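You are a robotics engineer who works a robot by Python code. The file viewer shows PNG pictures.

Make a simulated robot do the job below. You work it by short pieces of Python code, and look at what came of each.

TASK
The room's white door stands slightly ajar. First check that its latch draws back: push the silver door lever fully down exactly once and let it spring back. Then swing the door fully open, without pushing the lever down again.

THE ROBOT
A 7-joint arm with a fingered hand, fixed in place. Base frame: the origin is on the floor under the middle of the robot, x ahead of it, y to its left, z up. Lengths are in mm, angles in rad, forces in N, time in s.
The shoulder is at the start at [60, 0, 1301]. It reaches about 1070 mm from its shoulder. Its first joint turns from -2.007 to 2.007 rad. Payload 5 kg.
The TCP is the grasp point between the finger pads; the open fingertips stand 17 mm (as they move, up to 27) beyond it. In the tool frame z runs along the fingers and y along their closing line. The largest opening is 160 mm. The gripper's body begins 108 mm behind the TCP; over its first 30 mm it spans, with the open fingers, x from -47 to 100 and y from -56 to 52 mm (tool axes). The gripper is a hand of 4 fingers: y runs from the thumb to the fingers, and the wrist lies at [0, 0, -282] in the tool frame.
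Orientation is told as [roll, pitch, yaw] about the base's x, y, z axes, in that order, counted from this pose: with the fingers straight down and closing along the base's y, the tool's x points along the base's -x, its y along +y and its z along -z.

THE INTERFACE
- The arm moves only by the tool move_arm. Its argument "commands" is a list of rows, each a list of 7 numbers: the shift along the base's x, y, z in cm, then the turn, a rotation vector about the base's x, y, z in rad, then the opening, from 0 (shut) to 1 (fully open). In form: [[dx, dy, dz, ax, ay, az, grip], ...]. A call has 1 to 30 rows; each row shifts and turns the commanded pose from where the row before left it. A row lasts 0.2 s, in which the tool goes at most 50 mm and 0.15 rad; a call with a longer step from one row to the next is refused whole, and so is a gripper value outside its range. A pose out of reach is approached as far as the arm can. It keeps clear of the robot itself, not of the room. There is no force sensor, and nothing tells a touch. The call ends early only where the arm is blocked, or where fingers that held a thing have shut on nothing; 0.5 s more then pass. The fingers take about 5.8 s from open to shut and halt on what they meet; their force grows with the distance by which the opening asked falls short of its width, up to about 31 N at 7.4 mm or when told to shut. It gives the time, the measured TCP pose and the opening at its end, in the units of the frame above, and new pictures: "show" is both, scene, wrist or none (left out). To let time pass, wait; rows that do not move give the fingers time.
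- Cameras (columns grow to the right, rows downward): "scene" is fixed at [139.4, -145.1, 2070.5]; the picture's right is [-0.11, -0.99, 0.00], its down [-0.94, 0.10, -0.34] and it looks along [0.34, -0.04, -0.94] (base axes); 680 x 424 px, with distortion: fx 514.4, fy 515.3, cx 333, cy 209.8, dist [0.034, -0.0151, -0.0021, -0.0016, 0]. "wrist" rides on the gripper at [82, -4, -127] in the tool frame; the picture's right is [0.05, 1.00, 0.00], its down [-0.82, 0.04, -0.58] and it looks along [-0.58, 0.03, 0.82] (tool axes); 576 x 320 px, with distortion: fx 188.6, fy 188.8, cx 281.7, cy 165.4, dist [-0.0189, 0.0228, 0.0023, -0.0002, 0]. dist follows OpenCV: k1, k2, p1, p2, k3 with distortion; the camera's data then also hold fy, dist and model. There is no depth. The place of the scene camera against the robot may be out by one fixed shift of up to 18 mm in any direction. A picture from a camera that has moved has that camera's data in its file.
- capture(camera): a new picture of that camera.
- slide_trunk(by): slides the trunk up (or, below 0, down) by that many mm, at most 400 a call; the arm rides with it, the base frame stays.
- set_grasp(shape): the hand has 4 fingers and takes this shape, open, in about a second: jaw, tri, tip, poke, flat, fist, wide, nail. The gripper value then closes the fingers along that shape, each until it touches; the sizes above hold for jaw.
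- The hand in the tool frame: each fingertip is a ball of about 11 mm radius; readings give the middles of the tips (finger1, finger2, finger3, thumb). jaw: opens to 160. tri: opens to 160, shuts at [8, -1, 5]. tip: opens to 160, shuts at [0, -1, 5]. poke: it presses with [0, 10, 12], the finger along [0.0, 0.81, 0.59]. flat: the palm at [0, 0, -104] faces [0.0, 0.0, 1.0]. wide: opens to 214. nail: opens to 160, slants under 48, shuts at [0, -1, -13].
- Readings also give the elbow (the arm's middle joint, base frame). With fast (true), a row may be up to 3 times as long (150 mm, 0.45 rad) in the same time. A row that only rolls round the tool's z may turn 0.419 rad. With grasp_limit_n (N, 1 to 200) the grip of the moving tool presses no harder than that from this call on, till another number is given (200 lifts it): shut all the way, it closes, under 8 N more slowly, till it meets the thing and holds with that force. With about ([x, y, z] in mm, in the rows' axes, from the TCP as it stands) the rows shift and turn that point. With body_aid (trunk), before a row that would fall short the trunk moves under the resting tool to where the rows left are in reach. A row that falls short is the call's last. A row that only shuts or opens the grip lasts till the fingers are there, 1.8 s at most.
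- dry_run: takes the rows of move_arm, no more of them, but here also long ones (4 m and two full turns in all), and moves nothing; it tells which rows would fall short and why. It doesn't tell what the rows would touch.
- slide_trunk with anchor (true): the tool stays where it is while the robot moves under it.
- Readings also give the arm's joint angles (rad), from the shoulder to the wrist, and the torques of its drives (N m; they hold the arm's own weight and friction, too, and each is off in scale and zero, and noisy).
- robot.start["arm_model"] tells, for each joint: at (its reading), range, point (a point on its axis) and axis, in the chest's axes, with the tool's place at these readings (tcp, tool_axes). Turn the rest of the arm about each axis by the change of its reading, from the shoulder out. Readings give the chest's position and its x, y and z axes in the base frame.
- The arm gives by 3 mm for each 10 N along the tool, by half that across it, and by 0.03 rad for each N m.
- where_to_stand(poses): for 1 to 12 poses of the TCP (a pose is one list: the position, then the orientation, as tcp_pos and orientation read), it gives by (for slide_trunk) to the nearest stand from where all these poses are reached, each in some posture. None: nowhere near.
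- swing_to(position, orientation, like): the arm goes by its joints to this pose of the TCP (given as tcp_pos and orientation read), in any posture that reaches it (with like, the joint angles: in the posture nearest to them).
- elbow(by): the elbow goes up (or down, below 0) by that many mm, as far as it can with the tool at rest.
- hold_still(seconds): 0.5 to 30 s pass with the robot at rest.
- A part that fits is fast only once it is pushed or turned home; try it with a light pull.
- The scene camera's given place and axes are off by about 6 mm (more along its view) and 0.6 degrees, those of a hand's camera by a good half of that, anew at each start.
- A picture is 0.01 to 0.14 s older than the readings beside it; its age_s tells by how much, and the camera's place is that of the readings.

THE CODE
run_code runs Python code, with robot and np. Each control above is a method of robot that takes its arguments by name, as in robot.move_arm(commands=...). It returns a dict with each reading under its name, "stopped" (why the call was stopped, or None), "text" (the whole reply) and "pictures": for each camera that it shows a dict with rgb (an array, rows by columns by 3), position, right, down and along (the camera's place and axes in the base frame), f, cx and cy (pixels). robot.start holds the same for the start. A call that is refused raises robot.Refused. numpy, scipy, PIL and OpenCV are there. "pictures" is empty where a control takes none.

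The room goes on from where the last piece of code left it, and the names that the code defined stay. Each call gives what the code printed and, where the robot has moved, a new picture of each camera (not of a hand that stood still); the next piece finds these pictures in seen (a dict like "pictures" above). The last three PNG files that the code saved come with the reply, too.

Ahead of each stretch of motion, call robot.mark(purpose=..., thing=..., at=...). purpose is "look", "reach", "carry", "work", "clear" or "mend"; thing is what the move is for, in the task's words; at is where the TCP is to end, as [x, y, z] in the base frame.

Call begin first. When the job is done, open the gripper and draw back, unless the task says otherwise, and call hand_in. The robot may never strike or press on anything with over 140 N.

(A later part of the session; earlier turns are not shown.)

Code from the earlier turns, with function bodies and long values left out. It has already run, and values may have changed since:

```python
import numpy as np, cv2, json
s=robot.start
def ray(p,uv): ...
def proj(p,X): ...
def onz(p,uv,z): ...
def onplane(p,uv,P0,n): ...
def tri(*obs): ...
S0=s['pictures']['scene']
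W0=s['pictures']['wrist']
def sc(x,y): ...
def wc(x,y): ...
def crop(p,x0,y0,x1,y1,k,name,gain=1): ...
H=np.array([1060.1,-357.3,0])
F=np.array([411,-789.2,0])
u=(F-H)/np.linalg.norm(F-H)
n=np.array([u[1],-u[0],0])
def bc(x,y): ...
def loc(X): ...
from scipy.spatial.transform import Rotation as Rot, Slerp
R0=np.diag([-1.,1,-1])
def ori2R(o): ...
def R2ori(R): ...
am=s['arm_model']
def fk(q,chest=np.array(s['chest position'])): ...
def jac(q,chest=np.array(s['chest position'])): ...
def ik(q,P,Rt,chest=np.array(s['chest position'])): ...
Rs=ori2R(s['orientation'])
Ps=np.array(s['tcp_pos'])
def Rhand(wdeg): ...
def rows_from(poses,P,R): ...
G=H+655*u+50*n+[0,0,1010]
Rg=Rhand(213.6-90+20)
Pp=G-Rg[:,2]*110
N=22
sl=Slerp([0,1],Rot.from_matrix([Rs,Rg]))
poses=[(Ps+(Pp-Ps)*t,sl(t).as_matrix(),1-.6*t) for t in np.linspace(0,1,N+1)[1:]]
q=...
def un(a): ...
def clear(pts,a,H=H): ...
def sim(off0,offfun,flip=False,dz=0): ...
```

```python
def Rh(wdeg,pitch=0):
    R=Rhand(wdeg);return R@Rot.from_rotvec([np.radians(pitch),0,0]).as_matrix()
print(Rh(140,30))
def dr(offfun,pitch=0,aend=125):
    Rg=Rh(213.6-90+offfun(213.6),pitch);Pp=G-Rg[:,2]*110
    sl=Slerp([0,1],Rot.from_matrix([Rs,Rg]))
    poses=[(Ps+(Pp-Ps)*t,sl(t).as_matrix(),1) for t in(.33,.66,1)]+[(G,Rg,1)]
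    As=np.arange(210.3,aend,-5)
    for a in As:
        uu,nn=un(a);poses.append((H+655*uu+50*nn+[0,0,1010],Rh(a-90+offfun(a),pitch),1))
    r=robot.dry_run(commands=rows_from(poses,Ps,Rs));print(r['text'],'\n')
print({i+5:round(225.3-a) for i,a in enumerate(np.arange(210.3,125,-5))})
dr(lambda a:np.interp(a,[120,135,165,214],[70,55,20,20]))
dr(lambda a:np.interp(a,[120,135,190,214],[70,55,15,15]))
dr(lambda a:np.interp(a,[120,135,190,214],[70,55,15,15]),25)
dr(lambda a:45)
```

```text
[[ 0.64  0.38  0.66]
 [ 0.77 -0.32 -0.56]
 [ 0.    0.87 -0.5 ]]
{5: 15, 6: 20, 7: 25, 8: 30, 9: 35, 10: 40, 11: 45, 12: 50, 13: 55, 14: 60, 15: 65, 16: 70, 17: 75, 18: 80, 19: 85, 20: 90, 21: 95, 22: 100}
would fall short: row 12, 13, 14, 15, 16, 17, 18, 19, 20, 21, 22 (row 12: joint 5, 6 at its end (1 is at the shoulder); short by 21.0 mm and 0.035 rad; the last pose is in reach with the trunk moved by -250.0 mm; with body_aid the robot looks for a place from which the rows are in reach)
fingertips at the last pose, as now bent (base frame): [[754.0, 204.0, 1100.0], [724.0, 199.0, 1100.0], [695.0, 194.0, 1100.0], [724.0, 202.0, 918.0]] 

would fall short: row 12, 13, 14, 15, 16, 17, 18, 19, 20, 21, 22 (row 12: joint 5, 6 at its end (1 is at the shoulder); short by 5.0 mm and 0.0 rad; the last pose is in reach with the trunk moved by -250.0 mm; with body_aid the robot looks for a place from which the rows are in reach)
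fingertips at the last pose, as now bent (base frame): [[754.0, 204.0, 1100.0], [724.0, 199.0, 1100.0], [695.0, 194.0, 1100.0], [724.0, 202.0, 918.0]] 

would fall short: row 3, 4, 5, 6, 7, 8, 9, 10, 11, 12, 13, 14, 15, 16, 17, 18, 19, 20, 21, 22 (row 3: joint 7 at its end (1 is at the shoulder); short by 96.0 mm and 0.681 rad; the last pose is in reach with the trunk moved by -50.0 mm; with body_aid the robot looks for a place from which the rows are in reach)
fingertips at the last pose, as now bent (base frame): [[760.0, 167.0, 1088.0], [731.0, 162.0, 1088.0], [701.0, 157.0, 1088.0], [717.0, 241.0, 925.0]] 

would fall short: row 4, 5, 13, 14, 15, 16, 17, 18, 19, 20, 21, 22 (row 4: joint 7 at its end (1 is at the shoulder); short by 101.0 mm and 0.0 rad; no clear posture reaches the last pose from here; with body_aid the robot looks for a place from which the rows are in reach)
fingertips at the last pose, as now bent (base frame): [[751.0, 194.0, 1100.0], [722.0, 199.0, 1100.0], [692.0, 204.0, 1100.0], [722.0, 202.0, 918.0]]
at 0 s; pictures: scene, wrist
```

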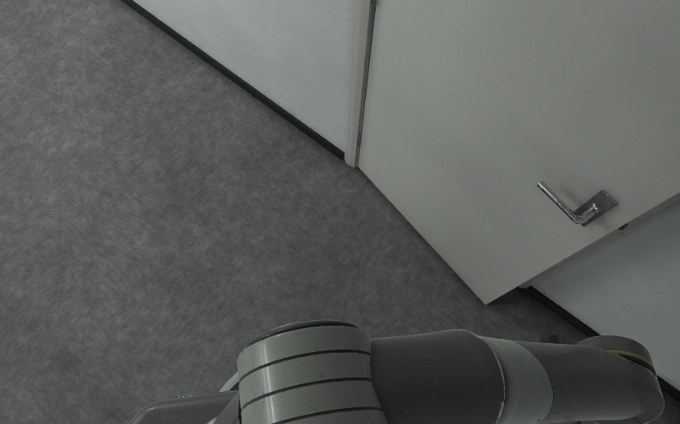

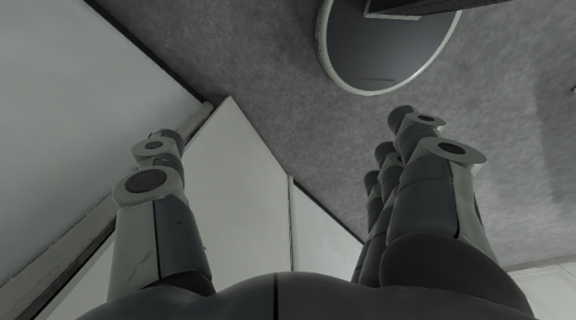

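```python
from scipy.optimize import least_squares
p0,Rz0,pts0,ax0=fk(np.zeros(7),np.zeros(3))
print(p0,'\n',Rz0,'\n',pts0,'\n',ax0)
def rot(a,t):
    K=np.array([[0,-a[2],a[1]],[a[2],0,-a[0]],[-a[1],a[0],0]]);return np.eye(3)+np.sin(t)*K+(1-np.cos(t))*K@K
def sub1(a,p,q):
    p=p-a*(a@p);q=q-a*(a@q);return np.arctan2(a@np.cross(p,q),p@q)
def sub4(h,a,p,d): # h.rot(a,t)p=d
    A=h@(p-a*(a@p));B=h@np.cross(a,p);C=d-(h@a)*(a@p);r=np.hypot(A,B)
    if abs(C)>r:return []
    b=np.arctan2(B,A);c=np.arccos(C/r);return [wrap(b+c),wrap(b-c)]
def wrap(t): return (t+np.pi)%(2*np.pi)-np.pi
RG=np.array(am['range'])
def aik(P,R,q3,chz=1300.4):
    Sh=pts0[1]+[0.6,0.5,chz];Wp=P-R[:,2]*281.8-Sh
    e=pts0[3]-pts0[1];f=pts0[5]-pts0[3];out=[]
    for q4 in sub4(e,ax0[3],f,(Wp@Wp-e@e-f@f)/2):
        if q4<0.25:continue
        w=rot(ax0[2],q3)@(e+rot(ax0[3],q4)@f)
        for q2 in sub4(ax0[0],ax0[1],w,ax0[0]@Wp):
            q1=sub1(ax0[0],rot(ax0[1],q2)@w,Wp)
            if q2<RG[1,0] or abs(q1)>RG[0,1]:continue
            R3=rot(ax0[0],q1)@rot(ax0[1],q2)@rot(ax0[2],q3);R4=R3@rot(ax0[3],q4)
            M=R4.T@R@Rz0.T;zt=M@ax0[6]
            for q6 in sub4(ax0[4],ax0[5],ax0[6],ax0[4]@zt):
                q5=sub1(ax0[4],rot(ax0[5],q6)@ax0[6],zt)
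                M7=(rot(ax0[4],q5)@rot(ax0[5],q6)).T@M;v=np.array([1.,0,0])
                q7=sub1(ax0[6],v,M7@v)
                out.append((np.array([q1,q2,q3,q4,q5,q6,q7]),Sh,Sh+R3@e,Sh+Wp))
    return out
print(aik(Ps,Rs,-0.653))
def tab(offfun,pitch=0,flip=False,chz=1300,q3s=(0,)):
    Fl=np.diag([-1,-1,1.]) if flip else np.eye(3)
    for a in [213.6,200,190,180,170,160,150,140,135,130]:
        uu,nn=un(a);P=H+655*uu+50*nn+[0,0,1010];R=Rh(a-90+offfun(a),pitch)@Fl
        for q3 in q3s:
            o=aik(P,R,q3,chz)
            print(round(225.3-a),round(offfun(a)),*([o[0][0][:4],[x[0][4:] for x in o],o[0][2].round()] if o else ['none']))
tab(lambda a:np.interp(a,[120,135,190,214],[70,55,15,15]),q3s=(0,-.5))
```

```text
[  60.24    0.14 1061.82] 
 [[-0. -1.  0.]
 [ 1. -0.  0.]
 [-0.  0.  1.]] 
 [[ 60.     0.1  -99.9 ]
 [ 60.01   0.1    0.1 ]
 [ 60.03   0.15 116.15]
 [ 99.63   0.08 386.96]
 [ 60.13   0.14 512.76]
 [ 60.12   0.13 780.02]
 [ 60.13   0.13 850.02]] 
 [[ 0.   -0.   -1.  ]
 [ 0.    1.   -0.  ]
 [ 0.    0.    1.  ]
 [-0.    1.   -0.  ]
 [ 0.    0.    1.  ]
 [-0.    0.87  0.5 ]
 [ 0.    0.    1.  ]]
[(array([ 0.88,  0.32, -0.65,  1.99, -0.04,  1.06,  2.77]), array([  60.61,    0.6 , 1300.5 ]), array([ 139.82, -132.78, 1657.1 ]), array([ 119.48, -465.68, 1445.4 ])), (array([ 0.88,  0.32, -0.65,  1.99, -2.61, -1.06,  0.2 ]), array([  60.61,    0.6 , 1300.5 ]), array([ 139.82, -132.78, 1657.1 ]), array([ 119.48, -465.68, 1445.4 ]))]
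12 15 [1.16 1.28 0.   1.56] [array([2.23, 1.54, 2.82]), array([-0.  , -1.54,  0.58])] [ 213. -349. 1373.]
12 15 [ 0.76  1.38 -0.5   1.56] [array([ 2.5 ,  1.69, -3.14]), array([ 0.38, -1.69,  1.03])] [ 327. -280. 1340.]
25 15 [0.98 1.2  0.   2.07] [array([2.42, 2.09, 2.43]), array([ 0.69, -2.09,  0.71])] [ 270. -310. 1405.]
25 15 [-1.61  2.98 -0.5   2.07] [array([-3.02,  0.42, -0.4 ]), array([ 0.33, -0.42,  2.96]), array([2.87, 1.95, 3.04]), array([ 1.  , -1.95,  1.16])] [ 79.  30. 913.]
35 15 [0.63 1.23 0.   2.26] [array([2.76, 2.39, 2.41]), array([ 1.43, -2.39,  1.07])] [ 365. -223. 1393.]
35 15 [-1.83  2.7  -0.5   2.26] [array([2.15, 0.41, 0.53]), array([-0.78, -0.41, -2.4 ]), array([-2.76,  1.71, -2.99]), array([ 1.43, -1.71,  1.19])] [ 44. 136. 936.]
45 22 [0.2  1.26 0.   2.34] [array([-2.94,  2.29,  2.7 ]), array([ 1.87, -2.29,  1.22])] [ 434.  -73. 1380.]
45 22 [-0.57  1.46 -0.5   2.34] [array([-2.14,  1.3 , -2.84]), array([ 1.72, -1.3 ,  1.03])] [ 398.  194. 1307.]
55 30 [-0.26  1.23  0.    2.27] [array([-2.29,  1.95,  2.86]), array([ 2.13, -1.95,  0.99])] [ 426.   97. 1392.]
55 30 [-0.94  1.41 -0.5   2.27] [array([-1.58,  1.09,  3.13]), array([ 2.15, -1.09,  0.58])] [ 304.  302. 1329.]
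65 37 [-0.52  1.2   0.    2.06] [array([-1.94,  1.87,  2.66]), array([ 2.39, -1.87,  0.71])] [ 386.  187. 1405.]
65 37 [-1.07  1.33 -0.5   2.06] [array([-1.28,  1.24,  2.68]), array([ 2.54, -1.24,  0.23])] [ 260.  330. 1357.]
75 44 [-0.63  1.23  0.    1.74] [array([-1.85,  2.  ,  2.32]), array([ 2.62, -2.  ,  0.51])] [ 365.  225. 1391.]
75 44 [-1.08  1.34 -0.5   1.74] [array([-1.22,  1.51,  2.3 ]), array([ 2.8 , -1.51,  0.04])] [ 259.  331. 1353.]
85 51 [-0.67  1.37  0.    1.28] [array([-1.95,  2.24,  1.9 ]), array([ 2.8 , -2.24,  0.36])] [ 363.  242. 1339.]
85 51 [-1.    1.45 -0.5   1.28] [array([-1.29,  1.85,  1.92]), array([ 3.01, -1.85, -0.05])] [ 287.  317. 1311.]
90 55 [-0.67  1.5   0.    0.95] [array([-2.09,  2.41,  1.6 ]), array([ 2.88, -2.41,  0.29])] [ 364.  243. 1288.]
90 55 [-0.92  1.56 -0.5   0.95] [array([-1.41,  2.07,  1.67]), array([ 3.13, -2.07, -0.07])] [ 311.  297. 1269.]
95 60 [-0.67  1.79  0.    0.32] [array([-2.4 ,  2.65,  1.06]), array([ 2.95, -2.65,  0.13])] [ 349.  231. 1178.]
95 60 [-0.76  1.81 -0.5   0.32] [array([-1.77,  2.49,  1.15]), array([-2.96, -2.49, -0.04])] [ 341.  240. 1175.]
at 0 s; pictures: none, as the robot has not moved
```

```python
def clr(Sh,E,W,a):
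    return clear([0,Sh,0,E,0,W],a)
def best(a,off,pitch,chz,sg=660):
    uu,nn=un(a);P=H+sg*uu+45*nn+[0,0,1005];R=Rh(a-90+off,pitch);b=None
    for q3 in np.arange(-1.2,1.21,.1):
        for q,Sh,E,W in aik(P,R,q3,chz):
            if q[5]>0 or q[4]<-1:continue
            m=min((q-RG[:,0]).min(),(RG[:,1]-q).min());c=min(clr(Sh,E,W,a))
            sc_=min(m,(c-80)/150)
            if b is None or sc_>b[0]:b=(sc_,m,c,q,E,W)
    return b
for pitch in(0,15,30):
  for chz in(1300,1200,1100,1000):
    print('pitch',pitch,'chz',chz)
    for op,offs in[(45,(0,15,30)),(85,(30,40,50,60)),(90,(40,50,60)),(95,(50,60,70)),(100,(60,70))]:
        t=[]
        for off in offs:
            b=best(225.3-op,off,pitch,chz)
            t.append(f'{off}: none' if b is None else f'{off}: m{b[1]:.2f} c{b[2]} q3 {b[3][2]:.1f}')
        print('  ',op,' | '.join(t))
```

```text
pitch 0 chz 1300
   45 0: m0.44 c327 q3 -0.7 | 15: m0.29 c317 q3 -0.8 | 30: m0.18 c290 q3 -0.6
   85 30: none | 40: m-0.20 c106 q3 0.1 | 50: m0.05 c118 q3 0.1 | 60: m0.26 c128 q3 0.1
   90 40: none | 50: m-0.14 c114 q3 0.1 | 60: m0.14 c111 q3 0.2
   95 50: none | 60: m0.04 c117 q3 0.3 | 70: m0.28 c124 q3 0.2
   100 60: none | 70: none
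pitch 0 chz 1200
   45 0: m0.27 c327 q3 -1.0 | 15: m0.10 c317 q3 -1.0 | 30: m-0.03 c290 q3 -0.8
   85 30: none | 40: m-0.21 c140 q3 -0.1 | 50: m0.03 c140 q3 0.0 | 60: m0.24 c154 q3 0.0
   90 40: none | 50: m-0.16 c124 q3 0.0 | 60: m0.10 c127 q3 0.1
   95 50: none | 60: m-0.06 c120 q3 0.1 | 70: m0.23 c121 q3 0.2
   100 60: none | 70: m0.19 c126 q3 0.2
pitch 0 chz 1100
   45 0: m0.15 c327 q3 -1.2 | 15: m-0.03 c317 q3 -1.2 | 30: m-0.18 c290 q3 -1.1
   85 30: none | 40: m-0.23 c152 q3 -0.2 | 50: m0.01 c154 q3 -0.1 | 60: m0.22 c167 q3 -0.1
   90 40: none | 50: m-0.18 c146 q3 -0.2 | 60: m0.08 c141 q3 0.0
   95 50: none | 60: m-0.08 c128 q3 0.0 | 70: m0.20 c133 q3 0.1
   100 60: none | 70: m0.12 c121 q3 0.2
pitch 0 chz 1000
   45 0: m0.12 c327 q3 -1.2 | 15: m-0.08 c317 q3 -1.2 | 30: m-0.24 c290 q3 -1.2
   85 30: none | 40: m-0.23 c169 q3 -0.4 | 50: m0.01 c172 q3 -0.3 | 60: m0.22 c172 q3 -0.2
   90 40: none | 50: m-0.18 c151 q3 -0.3 | 60: m0.08 c158 q3 -0.2
   95 50: none | 60: m-0.08 c135 q3 -0.1 | 70: m0.19 c143 q3 0.0
   100 60: none | 70: m0.10 c126 q3 0.1
pitch 15 chz 1300
   45 0: m0.31 c317 q3 -0.9 | 15: m0.15 c308 q3 -0.9 | 30: m0.04 c281 q3 -0.8
   85 30: m-0.22 c53 q3 0.3 | 40: m0.00 c81 q3 0.2 | 50: m0.18 c113 q3 0.1 | 60: m0.34 c147 q3 0.0
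   90 40: m-0.20 c64 q3 0.4 | 50: m0.04 c94 q3 0.2 | 60: m0.22 c120 q3 0.1
   95 50: none | 60: m0.15 c98 q3 0.3 | 70: m0.29 c126 q3 0.1
   100 60: none | 70: m0.29 c119 q3 0.3
pitch 15 chz 1200
   45 0: m0.18 c317 q3 -1.1 | 15: m0.00 c308 q3 -1.2 | 30: m-0.13 c281 q3 -1.0
   85 30: none | 40: m-0.07 c85 q3 0.2 | 50: m0.14 c100 q3 0.2 | 60: m0.32 c131 q3 0.1
   90 40: none | 50: m-0.01 c81 q3 0.3 | 60: m0.20 c108 q3 0.2
   95 50: m-0.26 c93 q3 0.2 | 60: m0.08 c95 q3 0.3 | 70: m0.25 c126 q3 0.1
   100 60: none | 70: m0.21 c110 q3 0.3
pitch 15 chz 1100
   45 0: m0.12 c317 q3 -1.2 | 15: m-0.07 c308 q3 -1.2 | 30: m-0.21 c281 q3 -1.2
   85 30: none | 40: m-0.15 c105 q3 0.1 | 50: m0.07 c109 q3 0.2 | 60: m0.27 c125 q3 0.2
   90 40: none | 50: m-0.10 c98 q3 0.2 | 60: m0.14 c102 q3 0.3
   95 50: none | 60: m-0.00 c96 q3 0.3 | 70: m0.23 c118 q3 0.2
   100 60: none | 70: m0.17 c103 q3 0.4
pitch 15 chz 1000
   45 0: m0.15 c317 q3 -1.2 | 15: m-0.04 c308 q3 -1.2 | 30: m-0.18 c281 q3 -0.9
   85 30: none | 40: m-0.23 c128 q3 -0.1 | 50: m0.00 c134 q3 0.0 | 60: m0.21 c140 q3 0.1
   90 40: none | 50: m-0.17 c118 q3 0.0 | 60: m0.07 c119 q3 0.2
   95 50: none | 60: m-0.08 c108 q3 0.2 | 70: m0.19 c115 q3 0.3
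   100 60: none | 70: m0.10 c106 q3 0.4
pitch 30 chz 1300
   45 0: m0.23 c289 q3 -1.0 | 15: m0.08 c281 q3 -1.1 | 30: m-0.03 c256 q3 -1.0
   85 30: m-0.12 c70 q3 0.1 | 40: m0.06 c86 q3 0.1 | 50: m0.20 c117 q3 0.0 | 60: m0.35 c143 q3 -0.1
   90 40: m-0.08 c62 q3 0.2 | 50: m0.07 c89 q3 0.1 | 60: m0.21 c115 q3 0.0
   95 50: m-0.07 c74 q3 0.2 | 60: m0.09 c95 q3 0.1 | 70: m0.24 c115 q3 0.0
   100 60: none | 70: m0.12 c99 q3 0.1
pitch 30 chz 1200
   45 0: m0.15 c289 q3 -1.2 | 15: m-0.02 c281 q3 -1.2 | 30: m-0.14 c256 q3 -1.2
   85 30: m-0.17 c59 q3 0.2 | 40: m-0.02 c89 q3 0.1 | 50: m0.16 c104 q3 0.1 | 60: m0.32 c128 q3 0.0
   90 40: m-0.16 c64 q3 0.2 | 50: m0.00 c91 q3 0.1 | 60: m0.19 c105 q3 0.1
   95 50: m-0.10 c66 q3 0.3 | 60: m0.08 c87 q3 0.2 | 70: m0.19 c115 q3 0.0
   100 60: m0.01 c81 q3 0.4 | 70: m0.13 c93 q3 0.2
pitch 30 chz 1100
   45 0: m0.14 c289 q3 -1.2 | 15: m-0.02 c281 q3 -1.2 | 30: m-0.14 c256 q3 -1.2
   85 30: m-0.28 c42 q3 0.4 | 40: m-0.08 c72 q3 0.3 | 50: m0.09 c98 q3 0.2 | 60: m0.25 c120 q3 0.1
   90 40: m-0.25 c50 q3 0.4 | 50: m-0.04 c75 q3 0.3 | 60: m0.13 c100 q3 0.2
   95 50: m-0.20 c55 q3 0.5 | 60: m0.02 c81 q3 0.3 | 70: m0.16 c109 q3 0.1
   100 60: m-0.03 c75 q3 0.7 | 70: m0.10 c90 q3 0.3
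pitch 30 chz 1000
   45 0: m0.22 c289 q3 -1.2 | 15: m0.07 c281 q3 -0.7 | 30: m-0.04 c256 q3 -0.2
   85 30: none | 40: m-0.20 c79 q3 0.3 | 50: m0.00 c82 q3 0.5 | 60: m0.18 c107 q3 0.4
   90 40: none | 50: m-0.15 c74 q3 0.4 | 60: m0.06 c91 q3 0.4
   95 50: none | 60: m-0.07 c73 q3 0.5 | 70: m0.13 c99 q3 0.3
   100 60: none | 70: m0.05 c89 q3 0.4
at 0 s; pictures: none, as the robot has not moved
```

```python
from scipy.interpolate import CubicSpline, PchipInterpolator
def D(op,s_,n_,z):
    uu,nn=un(225.3-op);return H+s_*uu+n_*nn+np.array([0,0,z])
def Rp(az,pitch,roll=0):
    a,p=np.radians([az,pitch]);z=np.array([np.cos(a)*np.cos(p),np.sin(a)*np.cos(p),-np.sin(p)]);y=np.array([-np.sin(a),np.cos(a),0])
    return np.c_[np.cross(y,z),y,z]@rot(np.array([0,0,1.]),np.radians(roll))
def plan(off=12,t1=33,zp=1160,azs=(42,42,42,35,20),pits=(45,25,15,10,10)):
    Rg=Rh(213.6-90+off);Pp=G-Rg[:,2]*110
    sl=Slerp([0,1],Rot.from_matrix([Rs,Rg]))
    L=[(Ps+(Pp-Ps)*t,sl(t).as_matrix(),11.7) for t in(.33,.66,1)]+[(G,Rg,11.7)]
    for op in np.linspace(11.7,t1,4)[1:]:L.append((D(op,655,50,1010),Rh(225.3-op-90+off),op))
    R1=L[-1][1];R2=Rp(azs[0],pits[0]);sl=Slerp([0,1],Rot.from_matrix([R1,R2]))
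    print('turn',np.degrees(Rot.from_matrix(R2@R1.T).magnitude()))
    for s_,n_,f,t in[(675,115,0,0),(780,140,.3,.25),(880,70,.6,.5),(890,-60,.9,.8),(830,-140,1,1),(730,-110,1,1)]:
        L.append((D(t1,s_,n_,1010+(zp-1010)*f),sl(t).as_matrix(),t1))
    ks=[t1,55,75,90,110]
    for op in np.arange(t1+2,116,7):
        L.append((D(op,720,-75,zp),Rp(np.interp(op,ks,azs),np.interp(op,ks,pits)),op))
    q=np.array(s['joint angles']);P,R=Ps,Rs
    for i,(p,r,op) in enumerate(L):
        sl=Slerp([0,1],Rot.from_matrix([R,r]))
        for t in np.linspace(0,1,7)[1:]:q,e=ik(q,P+(p-P)*t,sl(t).as_matrix())
        P,R=p,r;pts=fk(q)[2];print(i+1,round(op),q,round(e,3),pts[3].round(),pts[5].round(),clear(pts,225.3-op))
    print(robot.dry_run(commands=rows_from([(p,r,1) for p,r,_ in L],Ps,Rs))['text'])
plan()
plan(zp=850,azs=(35,35,25,5,-10),pits=(55,30,15,10,10),t1=36)
```

```text
turn 160.7881992731601
1 12 [ 1.21  0.6  -0.48  1.86  0.63  1.34  2.67] 0.0 [ 132. -238. 1600.] [  52. -527. 1343.] [613, 444]
2 12 [ 1.36  0.87 -0.25  1.94  1.33  1.51  2.6 ] 0.0 [ 118. -314. 1521.] [  59. -488. 1171.] [557, 463]
3 12 [1.34 1.21 0.12 1.9  2.06 1.79 2.51] 0.0 [ 152. -364. 1399.] [ 207. -404. 1010.] [497, 433]
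4 12 [1.27 1.29 0.17 1.58 2.25 1.48 2.69] 0.0 [ 180. -363. 1372.] [ 286. -481. 1010.] [483, 325]
5 19 [1.24 1.23 0.19 1.87 2.32 1.77 2.44] 0.0 [ 190. -354. 1394.] [ 276. -384. 1010.] [391, 326]
6 26 [1.15 1.22 0.2  2.08 2.36 2.11 2.22] 0.0 [ 222. -340. 1397.] [ 279. -287. 1010.] [295, 295]
7 33 [0.97 1.24 0.22 2.22 2.43 2.49 2.04] 0.0 [ 283. -306. 1388.] [ 294. -191. 1010.] [216, 216]
8 33 [0.75 1.27 0.11 2.34 2.4  2.79 2.03] 0.0 [ 343. -256. 1376.] [ 260. -132. 1010.] [252, 252]
9 33 [ 0.02  2.11 -0.73  2.38  2.86  2.86  2.9 ] 0.056 [ 377.  -31. 1077.] [  40. -226. 1016.] [465, 387]
10 33 [ 1.2   2.71 -2.23  1.87  2.86  2.86  2.75] 0.481 [ 100. -183.  960.] [-119. -464. 1132.] [394, 366]
11 33 [-1.7   2.28  1.9   2.57 -2.86 -1.21  1.57] 1.055 [ -15.  295. 1058.] [-224.   85. 1319.] [575, 802]
12 33 [ 1.95 -0.31  2.57  0.03  2.86 -2.86  3.  ] 2.813 [ 137.  133. 1658.] [ 162.  232. 2040.] [575, 675]
13 33 [ 1.95 -0.31  2.57  0.03  2.86 -2.86  3.  ] 2.827 [ 137.  133. 1658.] [ 162.  232. 2040.] [575, 675]
14 35 [ 1.95 -0.31  2.57  0.03  2.86 -2.86  3.  ] 2.43 [ 137.  133. 1658.] [ 162.  232. 2040.] [549, 648]
15 42 [ 1.95  2.71 -2.57  1.82 -2.39  2.86 -3.  ] 1.502 [ -32. -171.  964.] [-331. -344. 1155.] [389, 389]
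16 49 [ 1.91  2.71 -2.57  2.12 -2.37  2.86 -3.  ] 1.232 [ -24. -175.  964.] [-273. -298. 1245.] [333, 333]
17 56 [ 1.71  2.71 -2.57  2.23 -2.38  2.86 -3.  ] 0.962 [  13. -188.  964.] [-190. -329. 1272.] [278, 280]
18 63 [ 1.4   2.71 -2.57  2.36 -2.43  2.85 -3.  ] 0.669 [  73. -194.  964.] [ -69. -345. 1300.] [234, 234]
19 70 [ 0.91  2.71 -2.57  2.51 -2.5   2.74 -3.  ] 0.32 [ 163. -165.  964.] [  97. -312. 1324.] [197, 197]
20 77 [-0.38  2.71 -1.69  2.57 -2.59  2.63 -3.  ] 0.376 [231.  26. 952.] [ 224. -241. 1243.] [145, 145]
21 84 [-1.63  2.71 -0.81  2.57 -2.81  2.29 -3.  ] 0.356 [ 81. 141. 938.] [ 277. -132. 1146.] [348, 256]
22 91 [-1.95  2.71 -0.86  2.57 -2.86  1.86 -2.84] 0.239 [ 36. 142. 939.] [ 314.  -43. 1150.] [449, 275]
23 98 [-1.93  2.71 -1.23  2.57 -2.86  1.56 -2.52] 0.428 [ 42. 156. 944.] [ 332.   46. 1189.] [520, 294]
24 105 [-1.61  2.71 -1.71  2.51 -2.86  1.41 -2.37] 0.622 [ 93. 170. 952.] [ 357.   89. 1234.] [553, 342]
25 112 [-0.86  2.71 -2.57  2.36 -2.86  1.31 -2.12] 0.761 [203. 134. 964.] [ 410.  121. 1300.] [553, 368]
would fall short: row 9, 10, 11, 12, 13, 14, 15, 16, 17, 18, 19, 20, 21, 22, 23, 24, 25 (row 9: the arm would meet the robot's body; short by 16.0 mm and 0.087 rad; another posture of the arm reaches the last pose; with body_aid the robot looks for a place from which the rows are in reach)
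fingertips at the last pose, as now bent (base frame): [[678.0, 359.0, 1129.0], [683.0, 361.0, 1159.0], [688.0, 363.0, 1188.0], [742.0, 189.0, 1159.0]]
turn 164.9822533043962
1 12 [ 1.21  0.6  -0.48  1.86  0.63  1.34  2.67] 0.0 [ 132. -238. 1600.] [  52. -527. 1343.] [613, 444]
2 12 [ 1.36  0.87 -0.25  1.94  1.33  1.51  2.6 ] 0.0 [ 118. -314. 1521.] [  59. -488. 1171.] [557, 463]
3 12 [1.34 1.21 0.12 1.9  2.06 1.79 2.51] 0.0 [ 152. -364. 1399.] [ 207. -404. 1010.] [497, 433]
4 12 [1.27 1.29 0.17 1.58 2.25 1.48 2.69] 0.0 [ 180. -363. 1372.] [ 286. -481. 1010.] [483, 325]
5 20 [1.23 1.22 0.19 1.9  2.32 1.82 2.41] 0.0 [ 193. -353. 1396.] [ 276. -371. 1010.] [378, 326]
6 28 [1.11 1.22 0.21 2.13 2.37 2.22 2.16] 0.0 [ 236. -333. 1395.] [ 282. -260. 1010.] [269, 269]
7 36 [0.87 1.26 0.24 2.25 2.48 2.63 1.99] 0.0 [ 314. -283. 1382.] [ 303. -151. 1010.] [194, 194]
8 36 [0.63 1.29 0.15 2.36 2.54 2.86 2.04] 0.0 [ 372. -221. 1369.] [ 273.  -90. 1010.] [245, 245]
9 36 [-0.03  2.1  -0.49  2.27  2.86  2.86  2.62] 0.062 [ 378.   -8. 1076.] [  46. -172.  939.] [455, 387]
10 36 [ 0.37  2.71 -1.34  1.8   2.86  2.86  2.41] 0.115 [191. -92. 946.] [ -45. -409.  952.] [404, 313]
11 36 [-1.95  2.71  1.13  1.78 -2.6   2.66 -3.  ] 2.045 [-28. 124. 943.] [-292. -168.  912.] [536, 644]
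12 36 [-1.95 -0.31 -2.57  0.03 -1.98 -2.86  3.  ] 2.719 [ 137. -131. 1658.] [ 162. -230. 2040.] [384, 284]
13 36 [ 1.83  1.86  1.46  0.95 -1.57  1.55 -3.  ] 0.65 [   3. -367. 1186.] [ 225. -676. 1081.] [310, 148]
14 38 [ 1.95  1.88  1.41  1.25 -1.56  1.44 -3.  ] 0.456 [ -41. -354. 1178.] [ 238. -614. 1074.] [343, 123]
15 45 [ 1.95  1.84  1.23  1.6  -1.38  1.22 -3.  ] 0.317 [ -43. -356. 1184.] [ 305. -486. 1050.] [312, 71]
16 52 [ 1.95  1.78  1.04  1.86 -1.18  1.01 -3.  ] 0.425 [ -48. -359. 1199.] [ 306. -380. 1024.] [292, 70]
17 59 [ 1.95  1.75  0.88  2.06 -1.07  0.79 -3.  ] 0.528 [ -52. -359. 1206.] [ 280. -290. 1003.] [283, 79]
18 66 [ 1.95  1.76  0.72  2.21 -1.04  0.58 -3.  ] 0.608 [ -55. -356. 1197.] [ 244. -209.  985.] [280, 116]
19 73 [ 1.95  1.83  0.56  2.3  -1.07  0.41 -3.  ] 0.691 [ -57. -346. 1168.] [ 211. -136.  966.] [292, 176]
20 80 [ 1.95  1.62  0.17  2.45 -0.5   0.27 -3.  ] 1.063 [ -77. -359. 1244.] [  76. -108.  980.] [340, 359]
21 87 [ 1.95  2.22  0.32  2.21 -1.06 -0.87 -2.76] 0.0 [ -34. -268. 1035.] [199.  22. 904.] [412, 274]
22 94 [ 1.95  2.54  0.33  2.09 -0.93 -1.02 -2.95] 0.0 [   4. -177.  959.] [251. 124. 899.] [497, 275]
23 101 [ 1.36  2.71  0.76  1.89 -0.71 -1.33 -2.85] 0.002 [ 116. -128.  938.] [315. 211. 899.] [589, 277]
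24 108 [ 0.63  2.71  1.38  1.63 -0.52 -1.53 -2.71] 0.0 [210. -60. 947.] [389. 289. 899.] [579, 279]
25 115 [ 0.17  2.58  1.75  1.32 -0.42 -1.51 -2.63] 0.0 [277.   3. 977.] [467. 340. 899.] [569, 286]
would fall short: row 9, 10, 11, 12, 13, 14, 15, 16, 17, 18, 19, 20, 21, 22, 23, 24 (row 9: the arm would meet the robot's body; short by 17.0 mm and 0.105 rad; another posture of the arm reaches the last pose; with body_aid the robot looks for a place from which the rows are in reach)
fingertips at the last pose, as now bent (base frame): [[758.0, 380.0, 819.0], [763.0, 379.0, 849.0], [768.0, 378.0, 878.0], [728.0, 200.0, 849.0]]
at 0 s; pictures: scene, wrist
```

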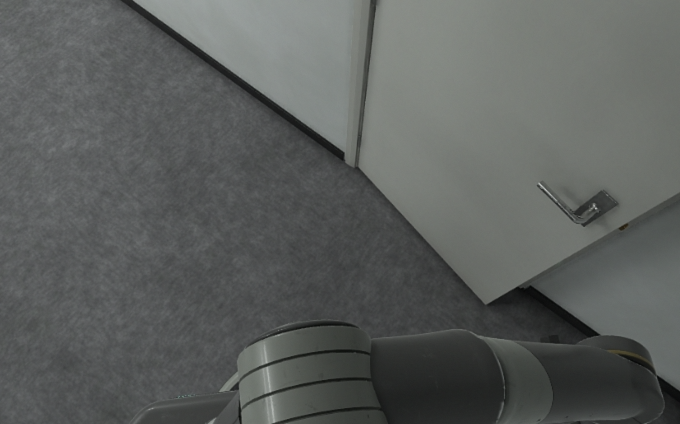

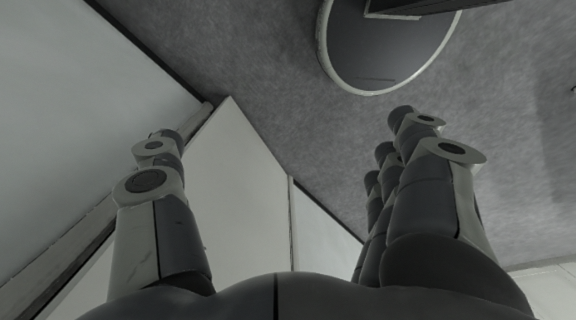

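```python
def Rq(op,gam,pit,roll=0): return Rp(45.3-op+gam,pit,roll)
def pushpose(op,gam,pit,zp,w=110,sc_=735,roll=0,nb=-51):
    R=Rq(op,gam,pit,roll);return D(op,sc_,nb,zp)-R@np.array([0,-(w/2+13),10]),R
def plan2(off=12,t1=30,zp=870,gams=(20,45,60,60,50,45),pits=(15,10,5,5,5,5),rolls=(0,0,0,0,0,0),show=True):
    Rg=Rh(213.6-90+off);Pp=G-Rg[:,2]*110
    sl=Slerp([0,1],Rot.from_matrix([Rs,Rg]))
    L=[(Ps+(Pp-Ps)*t,sl(t).as_matrix(),11.7) for t in(.5,1)]+[(G,Rg,11.7)]
    for op in np.linspace(11.7,t1,3)[1:]:L.append((D(op,655,50,1010),Rh(225.3-op-90+off),op))
    R1=L[-1][1];P2,R2=pushpose(t1,gams[0],pits[0],zp,roll=rolls[0],nb=-80);sl=Slerp([0,1],Rot.from_matrix([R1,R2]))
    print('turn',np.degrees(Rot.from_matrix(R2@R1.T).magnitude()))
    for s_,n_,f,t in[(670,105,0,0),(740,125,.15,.3),(810,100,.5,.6),(850,40,.85,.85),(835,-15,1,1)]:
        L.append((D(t1,s_,n_,1010+(zp-1010)*f),sl(t).as_matrix(),t1))
    L.append((P2,R2,t1))
    ks=[t1,50,65,78,90,110]
    for op in np.arange(t1,118,5):
        L.append((*pushpose(op,np.interp(op,ks,gams),np.interp(op,ks,pits),zp,roll=np.interp(op,ks,rolls)),op))
    q=np.array(s['joint angles']);P,R=Ps,Rs
    for i,(p,r,op) in enumerate(L):
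        sl=Slerp([0,1],Rot.from_matrix([R,r]))
        for t in np.linspace(0,1,9)[1:]:q,e=ik(q,P+(p-P)*t,sl(t).as_matrix())
        P,R=p,r;pts=fk(q)[2]
        if show:print(i+1,round(op),q,round(e,3),pts[3].round(),pts[5].round(),clear(pts,225.3-op))
    print(robot.dry_run(commands=rows_from([(p,r,1) for p,r,_ in L],Ps,Rs))['text'])
plan2()
plan2(gams=(20,55,75,78,65,50))
```

```text
turn 134.0563551163882
1 12 [ 1.31  0.73 -0.37  1.89  0.98  1.42  2.64] 0.0 [ 121. -280. 1563.] [  41. -517. 1258.] [584, 459]
2 12 [1.34 1.21 0.12 1.9  2.06 1.79 2.51] 0.0 [ 151. -364. 1399.] [ 207. -404. 1010.] [497, 433]
3 12 [1.27 1.29 0.17 1.58 2.25 1.48 2.69] 0.0 [ 180. -363. 1372.] [ 286. -481. 1010.] [483, 325]
4 21 [1.22 1.22 0.19 1.93 2.33 1.86 2.37] 0.0 [ 196. -351. 1397.] [ 276. -356. 1010.] [363, 326]
5 30 [1.06 1.23 0.21 2.17 2.39 2.33 2.11] 0.0 [ 254. -324. 1393.] [ 286. -231. 1010.] [245, 245]
6 30 [0.91 1.25 0.12 2.29 2.32 2.6  2.06] 0.0 [ 297. -296. 1386.] [ 257. -182. 1010.] [261, 261]
7 30 [ 0.14  2.09 -0.75  2.04  2.83  2.86  2.67] 0.0 [ 375.  -73. 1084.] [  84. -284.  921.] [455, 358]
8 30 [ 0.78  2.71 -1.8   1.42  2.86  2.86  2.21] 0.313 [ 156. -147.  954.] [ -18. -498.  904.] [443, 321]
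9 30 [-1.95  2.71  1.23  1.37  2.86 -2.86  1.88] 0.68 [-31. 127. 944.] [-336.  -67.  786.] [616, 764]
10 30 [-1.95  2.71  1.37  1.25  2.86 -2.86  1.89] 0.698 [-34. 131. 947.] [-363.    3.  770.] [616, 774]
11 30 [-1.95  2.71  1.01  1.49  2.82 -2.86  1.79] 0.988 [-25. 122. 941.] [-271. -148.  791.] [616, 707]
12 30 [-1.95  2.71  0.92  1.65  2.84 -2.86  1.7 ] 1.146 [-22. 120. 940.] [-233. -195.  830.] [616, 654]
13 35 [-1.95  2.71  0.92  1.67  2.86 -2.86  1.63] 1.07 [-22. 120. 940.] [-231. -199.  839.] [549, 601]
14 40 [-1.95  2.71  0.9   1.7   2.86 -2.86  1.56] 0.985 [-21. 120. 939.] [-223. -206.  845.] [484, 548]
15 45 [-1.95  2.71  0.86  1.73  2.86 -2.86  1.5 ] 0.893 [-20. 119. 939.] [-206. -218.  851.] [423, 495]
16 50 [-1.95  2.71  0.79  1.77  2.86 -2.86  1.45] 0.786 [-17. 118. 938.] [-178. -233.  856.] [368, 444]
17 55 [-1.95  2.71  0.66  1.81  2.86 -2.86  1.4 ] 0.608 [-12. 117. 937.] [-121. -255.  857.] [323, 387]
18 60 [-1.95  2.71  0.47  1.88  2.86 -2.86  1.35] 0.373 [ -5. 116. 935.] [ -38. -271.  863.] [293, 326]
19 65 [-1.95  2.71  0.24  1.96  2.86 -2.86  1.28] 0.093 [  4. 116. 934.] [  61. -271.  880.] [282, 269]
20 70 [-1.67  2.56 -0.03  2.1   2.68 -2.82  1.15] 0.0 [ 43. 178. 955.] [  94. -209.  895.] [283, 257]
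21 75 [-1.43  2.32 -0.18  2.19  2.53 -2.86  1.03] 0.0 [ 103.  253. 1008.] [ 111. -125.  895.] [299, 254]
22 80 [-1.21  2.04 -0.22  2.23  2.3  -2.86  0.76] 0.0 [ 186.  304. 1092.] [133. -35. 895.] [290, 246]
23 85 [-0.89  1.75 -0.1   2.2   2.04 -2.86  0.33] 0.0 [ 298.  289. 1193.] [164.  66. 895.] [219, 209]
24 90 [-0.53  1.62  0.17  2.09  1.8  -2.86 -0.17] 0.0 [ 389.  201. 1244.] [206. 164. 895.] [96, 96]
25 95 [-0.28  1.65  0.44  1.92  1.49 -2.74 -0.68] 0.0 [ 423.  124. 1233.] [256. 243. 895.] [135, 135]
26 100 [-0.31  1.66  0.54  1.7   1.35 -2.46 -1.02] 0.0 [ 418.  138. 1232.] [314. 317. 895.] [198, 197]
27 105 [-0.38  1.7   0.6   1.42  1.29 -2.24 -1.29] 0.0 [ 405.  162. 1220.] [378. 385. 895.] [263, 241]
28 110 [-0.48  1.78  0.65  1.03  1.25 -2.01 -1.57] 0.0 [ 379.  194. 1190.] [449. 447. 895.] [340, 264]
29 115 [-0.67  1.98  0.78  0.36  1.11 -1.67 -1.99] 0.011 [ 311.  237. 1119.] [517. 492. 900.] [458, 269]
would fall short: row 10, 11, 12, 23, 24, 25, 26, 27, 28, 29 (row 10: the arm is stretched; short by 51.0 mm and 0.279 rad; the last pose is in reach with the trunk moved by -150.0 mm; with body_aid the robot looks for a place from which the rows are in reach)
fingertips at the last pose, as now bent (base frame): [[819.0, 460.0, 840.0], [821.0, 459.0, 870.0], [824.0, 458.0, 900.0], [742.0, 295.0, 870.0]]
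turn 134.0563551163882
1 12 [ 1.31  0.73 -0.37  1.89  0.98  1.42  2.64] 0.0 [ 121. -280. 1563.] [  41. -517. 1258.] [584, 459]
2 12 [1.34 1.21 0.12 1.9  2.06 1.79 2.51] 0.0 [ 151. -364. 1399.] [ 207. -404. 1010.] [497, 433]
3 12 [1.27 1.29 0.17 1.58 2.25 1.48 2.69] 0.0 [ 180. -363. 1372.] [ 286. -481. 1010.] [483, 325]
4 21 [1.22 1.22 0.19 1.93 2.33 1.86 2.37] 0.0 [ 196. -351. 1397.] [ 276. -356. 1010.] [363, 326]
5 30 [1.06 1.23 0.21 2.17 2.39 2.33 2.11] 0.0 [ 254. -324. 1393.] [ 286. -231. 1010.] [245, 245]
6 30 [0.91 1.25 0.12 2.29 2.32 2.6  2.06] 0.0 [ 297. -296. 1386.] [ 257. -182. 1010.] [261, 261]
7 30 [ 0.14  2.09 -0.75  2.04  2.83  2.86  2.67] 0.0 [ 375.  -73. 1084.] [  84. -284.  921.] [455, 358]
8 30 [ 0.78  2.71 -1.8   1.42  2.86  2.86  2.21] 0.313 [ 156. -147.  954.] [ -18. -498.  904.] [443, 321]
9 30 [-1.95  2.71  1.23  1.37  2.86 -2.86  1.88] 0.68 [-31. 127. 944.] [-336.  -67.  786.] [616, 764]
10 30 [-1.95  2.71  1.37  1.25  2.86 -2.86  1.89] 0.698 [-34. 131. 947.] [-363.    3.  770.] [616, 774]
11 30 [-1.95  2.71  1.01  1.49  2.82 -2.86  1.79] 0.988 [-25. 122. 941.] [-271. -148.  791.] [616, 707]
12 30 [-1.95  2.71  0.92  1.65  2.84 -2.86  1.7 ] 1.146 [-22. 120. 940.] [-233. -195.  830.] [616, 654]
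13 35 [-1.95  2.71  0.96  1.67  2.86 -2.86  1.61] 1.124 [-23. 121. 940.] [-246. -191.  844.] [549, 616]
14 40 [-1.95  2.71  0.98  1.69  2.86 -2.86  1.53] 1.108 [-24. 121. 941.] [-253. -189.  854.] [484, 574]
15 45 [-1.95  2.71  0.99  1.71  2.86 -2.86  1.47] 1.098 [-24. 121. 941.] [-253. -191.  862.] [423, 531]
16 50 [-1.95  2.71  0.97  1.74  2.86 -2.86  1.41] 1.092 [-23. 121. 940.] [-247. -197.  870.] [368, 489]
17 55 [-1.95  2.71  0.91  1.77  2.86 -2.86  1.38] 1.022 [-21. 120. 940.] [-222. -214.  874.] [323, 446]
18 60 [-1.95  2.71  0.82  1.81  2.86 -2.86  1.36] 0.932 [-18. 119. 938.] [-183. -235.  877.] [293, 411]
19 65 [-1.95  2.7   0.66  1.86  2.86 -2.86  1.35] 0.793 [-13. 117. 937.] [-119. -258.  875.] [282, 381]
20 70 [-1.95  2.71  0.25  1.96  2.86 -2.86  1.32] 0.286 [  3. 116. 934.] [  58. -271.  882.] [283, 302]
21 75 [-1.84  2.6  -0.08  2.08  2.7  -2.86  1.2 ] 0.0 [ 20. 163. 949.] [ 150. -206.  895.] [302, 267]
22 80 [-1.54  2.34 -0.28  2.17  2.47 -2.86  1.05] 0.0 [  80.  250. 1003.] [ 163. -121.  895.] [330, 266]
23 85 [-1.21  1.98 -0.31  2.21  2.15 -2.86  0.69] 0.0 [ 192.  314. 1111.] [177. -17. 895.] [302, 251]
24 90 [-0.78  1.67 -0.1   2.16  1.78 -2.86  0.12] 0.0 [ 335.  265. 1223.] [206.  86. 895.] [175, 175]
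25 95 [-0.5   1.57  0.16  2.02  1.38 -2.58 -0.53] 0.0 [ 397.  192. 1261.] [247. 179. 895.] [130, 130]
26 100 [-0.51  1.54  0.27  1.82  1.31 -2.27 -0.89] 0.0 [ 394.  199. 1273.] [300. 267. 895.] [192, 192]
27 105 [-0.52  1.57  0.36  1.54  1.31 -2.06 -1.18] 0.0 [ 388.  206. 1263.] [363. 349. 895.] [260, 255]
28 110 [-0.56  1.67  0.43  1.16  1.34 -1.89 -1.48] 0.0 [ 374.  218. 1226.] [436. 425. 895.] [336, 271]
29 115 [-0.66  1.86  0.47  0.61  1.31 -1.65 -1.84] 0.0 [ 336.  235. 1158.] [507. 476. 895.] [434, 271]
would fall short: row 10, 11, 12, 23, 29 (row 10: the arm is stretched; short by 51.0 mm and 0.279 rad; the last pose is in reach with the trunk moved by -100.0 mm; with body_aid the robot looks for a place from which the rows are in reach)
fingertips at the last pose, as now bent (base frame): [[806.0, 465.0, 840.0], [808.0, 464.0, 870.0], [811.0, 463.0, 900.0], [744.0, 294.0, 870.0]]
at 0 s; pictures: scene, wrist
```

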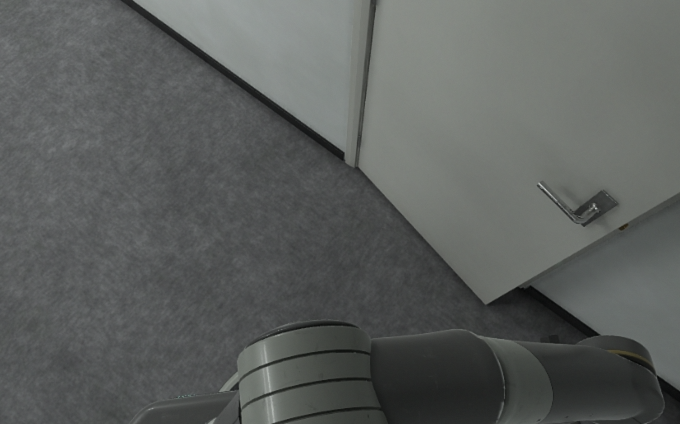

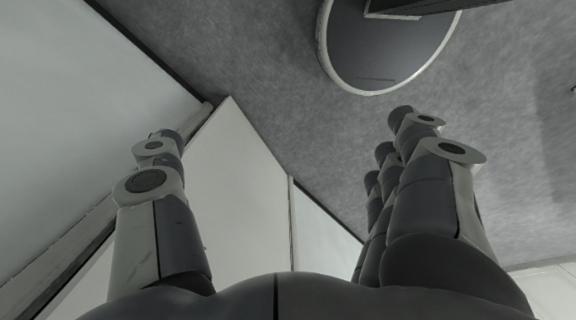

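```python
def hand_spheres(w):
    S=[];yt=w/2+11;k=(yt-45)/46
    for x in(30,0,-30):
        S+=[(x,yt,10,11),(x,yt-2,-10,12),(x,55+19*k,-50,13),(x,(yt+53+19*k)/2,-30,12),(x,50+10*k,-78,13),(x,45,-104,14)]
    S+=[(0,-yt-2,10,11),(0,-yt-1,-10,12),(0,-56-19*k,-50,14),(0,-(yt+57+19*k)/2,-30,13),(0,-50-10*k,-78,14),(0,-45,-104,15)]
    for x in(-32,0,32):
        for y in(-38,0,38):
            for z in(-122,-150):S.append((x,y,z,19))
    S+=[(82,-4,-130,28),(0,0,-200,55),(0,0,-245,60),(0,0,-282,75)]
    return np.array(S,float)
def segd(X,A,B):
    A,B=np.array(A,float),np.array(B,float);t=np.clip((X-A)@(B-A)/((B-A)@(B-A)),0,1);return np.linalg.norm(X-A-t[:,None]*(B-A),axis=1)
ZL=1010
def hclear(P,R,w,op):
    S=hand_spheres(w);X=P+S[:,:3]@R.T-H;uu,nn=un(225.3-op);L=np.c_[X@uu,X@nn,X[:,2]]
    d=np.hypot(np.maximum(L[:,0]-780,0),np.maximum(np.maximum(L[:,1],-40-L[:,1]),0))-S[:,3]
    dl=np.min([segd(L,(719,50,ZL),(719,-90,ZL)),segd(L,(719,50,ZL),(603,50,ZL)),segd(L,(719,-90,ZL),(603,-90,ZL)),segd(L,(783,-20,ZL-10),(783,-20,ZL+10))],axis=0)-10-S[:,3]
    return round(d.min()),int(d.argmin()),round(np.delete(d,range(18,24)).min()),round(dl.min())
def plan3(off=12,t1=30,zp=830,gams=(25,55,75,78,62,50),pits=(45,40,38,35,30,25),rolls=(0,0,0,0,0,0),via=None,w=110,dry=True):
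    Rg=Rh(213.6-90+off);Pp=G-Rg[:,2]*110
    sl=Slerp([0,1],Rot.from_matrix([Rs,Rg]))
    L=[(Ps+(Pp-Ps)*t,sl(t).as_matrix(),11.7,60) for t in(.5,1)]+[(G,Rg,11.7,40)]
    for op in np.linspace(11.7,t1,3)[1:]:L.append((D(op,655,50,1010),Rh(225.3-op-90+off),op,40))
    P2,R2=pushpose(t1,gams[0],pits[0],zp,w,742,roll=rolls[0],nb=-80)
    uu,nn=un(225.3-t1);print((P2-H)@uu,(P2-H)@nn)
    for s_,n_,z,g,p,r,ww in via:L.append((D(t1,s_,n_,z),Rq(t1,g,p,r),t1,ww))
    L.append((P2,R2,t1,w))
    ks=[t1,50,65,78,90,110]
    for op in np.arange(t1,118,5):
        L.append((*pushpose(op,np.interp(op,ks,gams),np.interp(op,ks,pits),zp,w,742,roll=np.interp(op,ks,rolls)),op,w))
    q=np.array(s['joint angles']);P,R=Ps,Rs
    for i,(p,r,op,ww) in enumerate(L):
        sl=Slerp([0,1],Rot.from_matrix([R,r]))
        for t in np.linspace(0,1,9)[1:]:q,e=ik(q,P+(p-P)*t,sl(t).as_matrix())
        P,R=p,r;pts=fk(q)[2]
        print(i+1,round(op),q,round(e,3),pts[3].round(),pts[5].round(),clear(pts,225.3-op),hclear(p,r,ww,op))
    if dry:print(robot.dry_run(commands=rows_from([(p,r,1) for p,r,_,_ in L[:30]],Ps,Rs))['text'])
via=[(670,110,1005,-75,18,85,50),(740,130,970,-50,42,65,70),(815,95,920,-20,52,38,90),(860,35,870,5,52,15,110),(845,-15,845,20,48,4,110)]
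plan3(via=via)
```

```text
777.1466056189255 -21.359432868809055
1 12 [ 1.31  0.73 -0.37  1.89  0.98  1.42  2.64] 0.0 [ 121. -280. 1563.] [  41. -517. 1258.] [584, 459] (262, 12, 262, 222)
2 12 [1.34 1.21 0.12 1.9  2.06 1.79 2.51] 0.0 [ 151. -364. 1399.] [ 207. -404. 1010.] [497, 433] (130, 12, 130, 79)
3 12 [1.27 1.29 0.17 1.58 2.25 1.48 2.69] 0.0 [ 180. -363. 1372.] [ 286. -481. 1010.] [483, 325] (23, 12, 23, 7)
4 21 [1.22 1.22 0.19 1.93 2.33 1.86 2.37] 0.0 [ 196. -351. 1397.] [ 276. -356. 1010.] [363, 326] (23, 12, 23, 7)
5 30 [1.06 1.23 0.21 2.17 2.39 2.33 2.11] 0.0 [ 254. -324. 1393.] [ 286. -231. 1010.] [245, 245] (23, 12, 23, 7)
6 30 [1.22 1.05 0.35 2.44 2.6  1.93 2.14] 0.0 [ 194. -328. 1461.] [ 250. -197. 1092.] [261, 261] (71, 12, 71, 22)
7 30 [1.42 0.77 0.1  2.42 2.22 0.96 2.34] 0.0 [ 108. -292. 1552.] [ 140. -308. 1159.] [337, 305] (80, 12, 80, 21)
8 30 [1.54 0.9  0.   1.98 1.15 0.79 2.46] 0.0 [  71. -326. 1511.] [  76. -466. 1142.] [335, 251] (82, 18, 90, 66)
9 30 [ 1.57  1.19 -0.01  1.41  0.47  1.15  2.14] 0.0 [  61. -373. 1408.] [  59. -611. 1092.] [311, 249] (71, 18, 93, 104)
10 30 [1.54 1.49 0.03 0.82 0.12 1.58 1.88] 0.0 [  75. -388. 1291.] [  95. -704. 1054.] [291, 221] (43, 18, 68, 96)
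11 30 [1.45 1.61 0.07 0.62 0.06 1.7  1.81] 0.0 [ 110. -381. 1246.] [ 164. -712. 1036.] [269, 166] (29, 18, 32, 51)
12 30 [1.47 1.5  0.09 0.88 0.12 1.55 1.8 ] 0.0 [ 103. -386. 1290.] [ 156. -684. 1036.] [271, 170] (0, 18, 22, 44)
13 35 [1.51 1.38 0.11 1.18 0.16 1.41 1.72] 0.0 [  87. -386. 1335.] [ 138. -633. 1032.] [234, 178] (0, 18, 28, 52)
14 40 [1.55 1.3  0.12 1.4  0.19 1.29 1.66] 0.0 [  75. -383. 1365.] [ 126. -582. 1027.] [214, 184] (0, 18, 35, 59)
15 45 [1.57 1.25 0.14 1.6  0.22 1.18 1.6 ] 0.0 [  66. -379. 1384.] [ 121. -529. 1022.] [214, 194] (0, 18, 42, 67)
16 50 [1.58 1.22 0.16 1.76 0.26 1.07 1.56] 0.0 [  61. -377. 1395.] [ 121. -476. 1018.] [218, 209] (0, 18, 49, 75)
17 55 [1.6  1.21 0.18 1.92 0.33 0.93 1.52] 0.0 [  59. -375. 1402.] [ 127. -418. 1015.] [225, 219] (0, 18, 55, 81)
18 60 [1.6  1.22 0.22 2.06 0.4  0.78 1.5 ] 0.0 [  58. -376. 1399.] [ 140. -361. 1012.] [236, 226] (0, 18, 61, 83)
19 65 [1.6  1.25 0.28 2.17 0.49 0.62 1.48] 0.0 [  60. -379. 1385.] [ 157. -305. 1010.] [252, 232] (0, 18, 67, 81)
20 70 [1.71 1.37 0.39 2.3  0.67 0.34 1.43] 0.0 [  21. -384. 1340.] [ 166. -234. 1005.] [280, 237] (0, 18, 70, 82)
21 75 [ 1.89  1.61  0.51  2.38  0.79 -0.01  1.42] 0.0 [ -43. -371. 1252.] [ 180. -163. 1000.] [302, 241] (0, 18, 72, 84)
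22 80 [ 1.95  1.86  0.49  2.43  0.16 -0.34  2.15] 0.001 [ -57. -341. 1156.] [194. -82. 994.] [340, 244] (0, 18, 74, 88)
23 85 [ 1.95  2.16  0.41  2.42 -0.12 -0.71  2.53] 0.0 [ -38. -285. 1055.] [207.  17. 985.] [390, 245] (0, 18, 71, 96)
24 90 [ 1.95  2.49  0.34  2.31 -0.25 -1.03  2.72] 0.0 [  -5. -196.  971.] [235. 118. 976.] [447, 246] (0, 18, 66, 103)
25 95 [ 1.7   2.71  0.5   2.14 -0.29 -1.27  2.92] 0.015 [  63. -133.  935.] [277. 197. 968.] [510, 248] (0, 18, 65, 104)
26 100 [ 1.03  2.71  1.1   1.93 -0.27 -1.48  3.  ] 0.267 [ 167. -107.  942.] [356. 239. 959.] [545, 222] (0, 18, 63, 105)
27 105 [-0.01  2.71  2.18  1.68 -0.4  -1.55  3.  ] 0.341 [244.  36. 959.] [ 443.  363. 1057.] [466, 201] (0, 18, 62, 105)
28 110 [-0.51  2.71  2.57  1.25 -0.48 -1.52  3.  ] 0.448 [219. 114. 964.] [421. 453. 945.] [519, 296] (0, 18, 61, 106)
29 115 [-0.64  2.39  2.57  0.71 -0.47 -1.49  3.  ] 0.699 [ 277.  190. 1039.] [491. 504. 931.] [504, 298] (0, 18, 61, 106)
would fall short: row 24, 29 (row 24: the arm would meet the robot's body; short by 65.0 mm and 0.175 rad; another posture of the arm reaches the last pose; with body_aid the robot looks for a place from which the rows are in reach)
fingertips at the last pose, as now bent (base frame): [[794.0, 475.0, 804.0], [806.0, 470.0, 831.0], [818.0, 466.0, 858.0], [742.0, 300.0, 832.0]]
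at 0 s; pictures: scene, wrist
```

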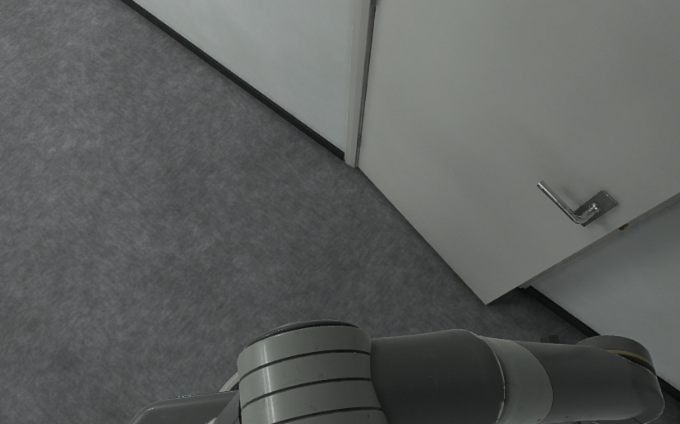

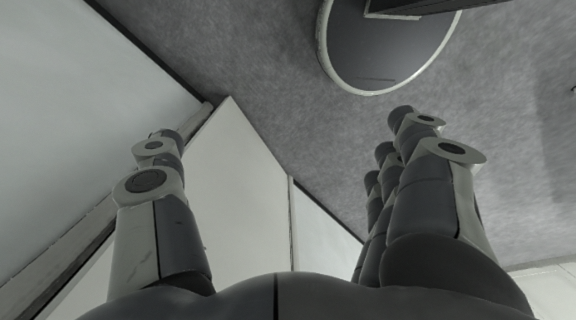

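```python
def ease(N,a=3):
    v=np.minimum(np.minimum((np.arange(N)+1)/(a+1),(N-np.arange(N))/(a+1)),1);return np.cumsum(v)/v.sum()
OFF=12
Rg=Rh(213.6-90+OFF);G=H+655*u+47*n+[0,0,1005];Pp=G-Rg[:,2]*85
Pc,Rc=Ps.copy(),Rs.copy()
LOG=[]
def go(poses,**kw):
    global Pc,Rc,last
    rows=rows_from(poses,Pc,Rc)
    r=robot.move_arm(commands=rows,**kw);last=r
    Pc,Rc=poses[-1][0].copy(),poses[-1][1].copy()
    LOG.append((Pc,Rc,r))
    print(r['text']);print('stopped',r['stopped'],'dev',np.array(r['tcp_pos'])-Pc,Rot.from_matrix(ori2R(r['orientation'])@Rc.T).as_rotvec()*1000)
    return r
sl=Slerp([0,1],Rot.from_matrix([Rs,Rg]))
C=Pp-Rg[:,2]*110
poses=[((1-t)**2*Ps+2*t*(1-t)*C+t*t*Pp,sl(min(t,1)).as_matrix(),1-(1-.3)*min(1,(i+1)/21)) for i,t in enumerate(ease(23))]
print(robot.dry_run(commands=rows_from(poses,Pc,Rc))['text'])
robot.mark(purpose='reach',thing='silver door lever',at=G.tolist())
r=go(poses)
```

```text
every row is in reach
fingertips at the last pose, as now bent (base frame): [[454.0, -606.0, 1095.0], [433.0, -627.0, 1095.0], [412.0, -648.0, 1095.0], [431.0, -624.0, 913.0]]
time: 5.0
tcp_pos: [427.9, -621.1, 1004.3]
orientation: [1.568, 0.002, -2.346]
grip_width: 48.1
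shape: jaw
fingertips: [[29.7, 34.2, 5.4], [0.3, 35.0, 6.1], [-29.6, 33.9, 5.7], [-0.6, -37.5, 4.3]]
joint angles: [1.36, 1.244, 0.171, 1.813, 2.098, 1.693, 2.534]
joint torques: [-0.41, -22.08, 2.78, -4.4, -0.08, 1.66, 0.14]
elbow: [145.7, -369.9, 1388.7]
joints allow a turn about the tool's z of: [0.698, -6.283]
trunk travel left (down, up): [-910.0, 80.0]
chest position: [0.8, 0.5, 1300.8]
chest axes: [[1.0, 0.0, -0.0002], [0.0, 1.0, 0.0001], [0.0002, -0.0001, 1.0]]
stopped None dev [-0.12  0.44 -0.7 ] [ 3.39  0.6  -0.27]
at 5 s; pictures: scene, wrist
```

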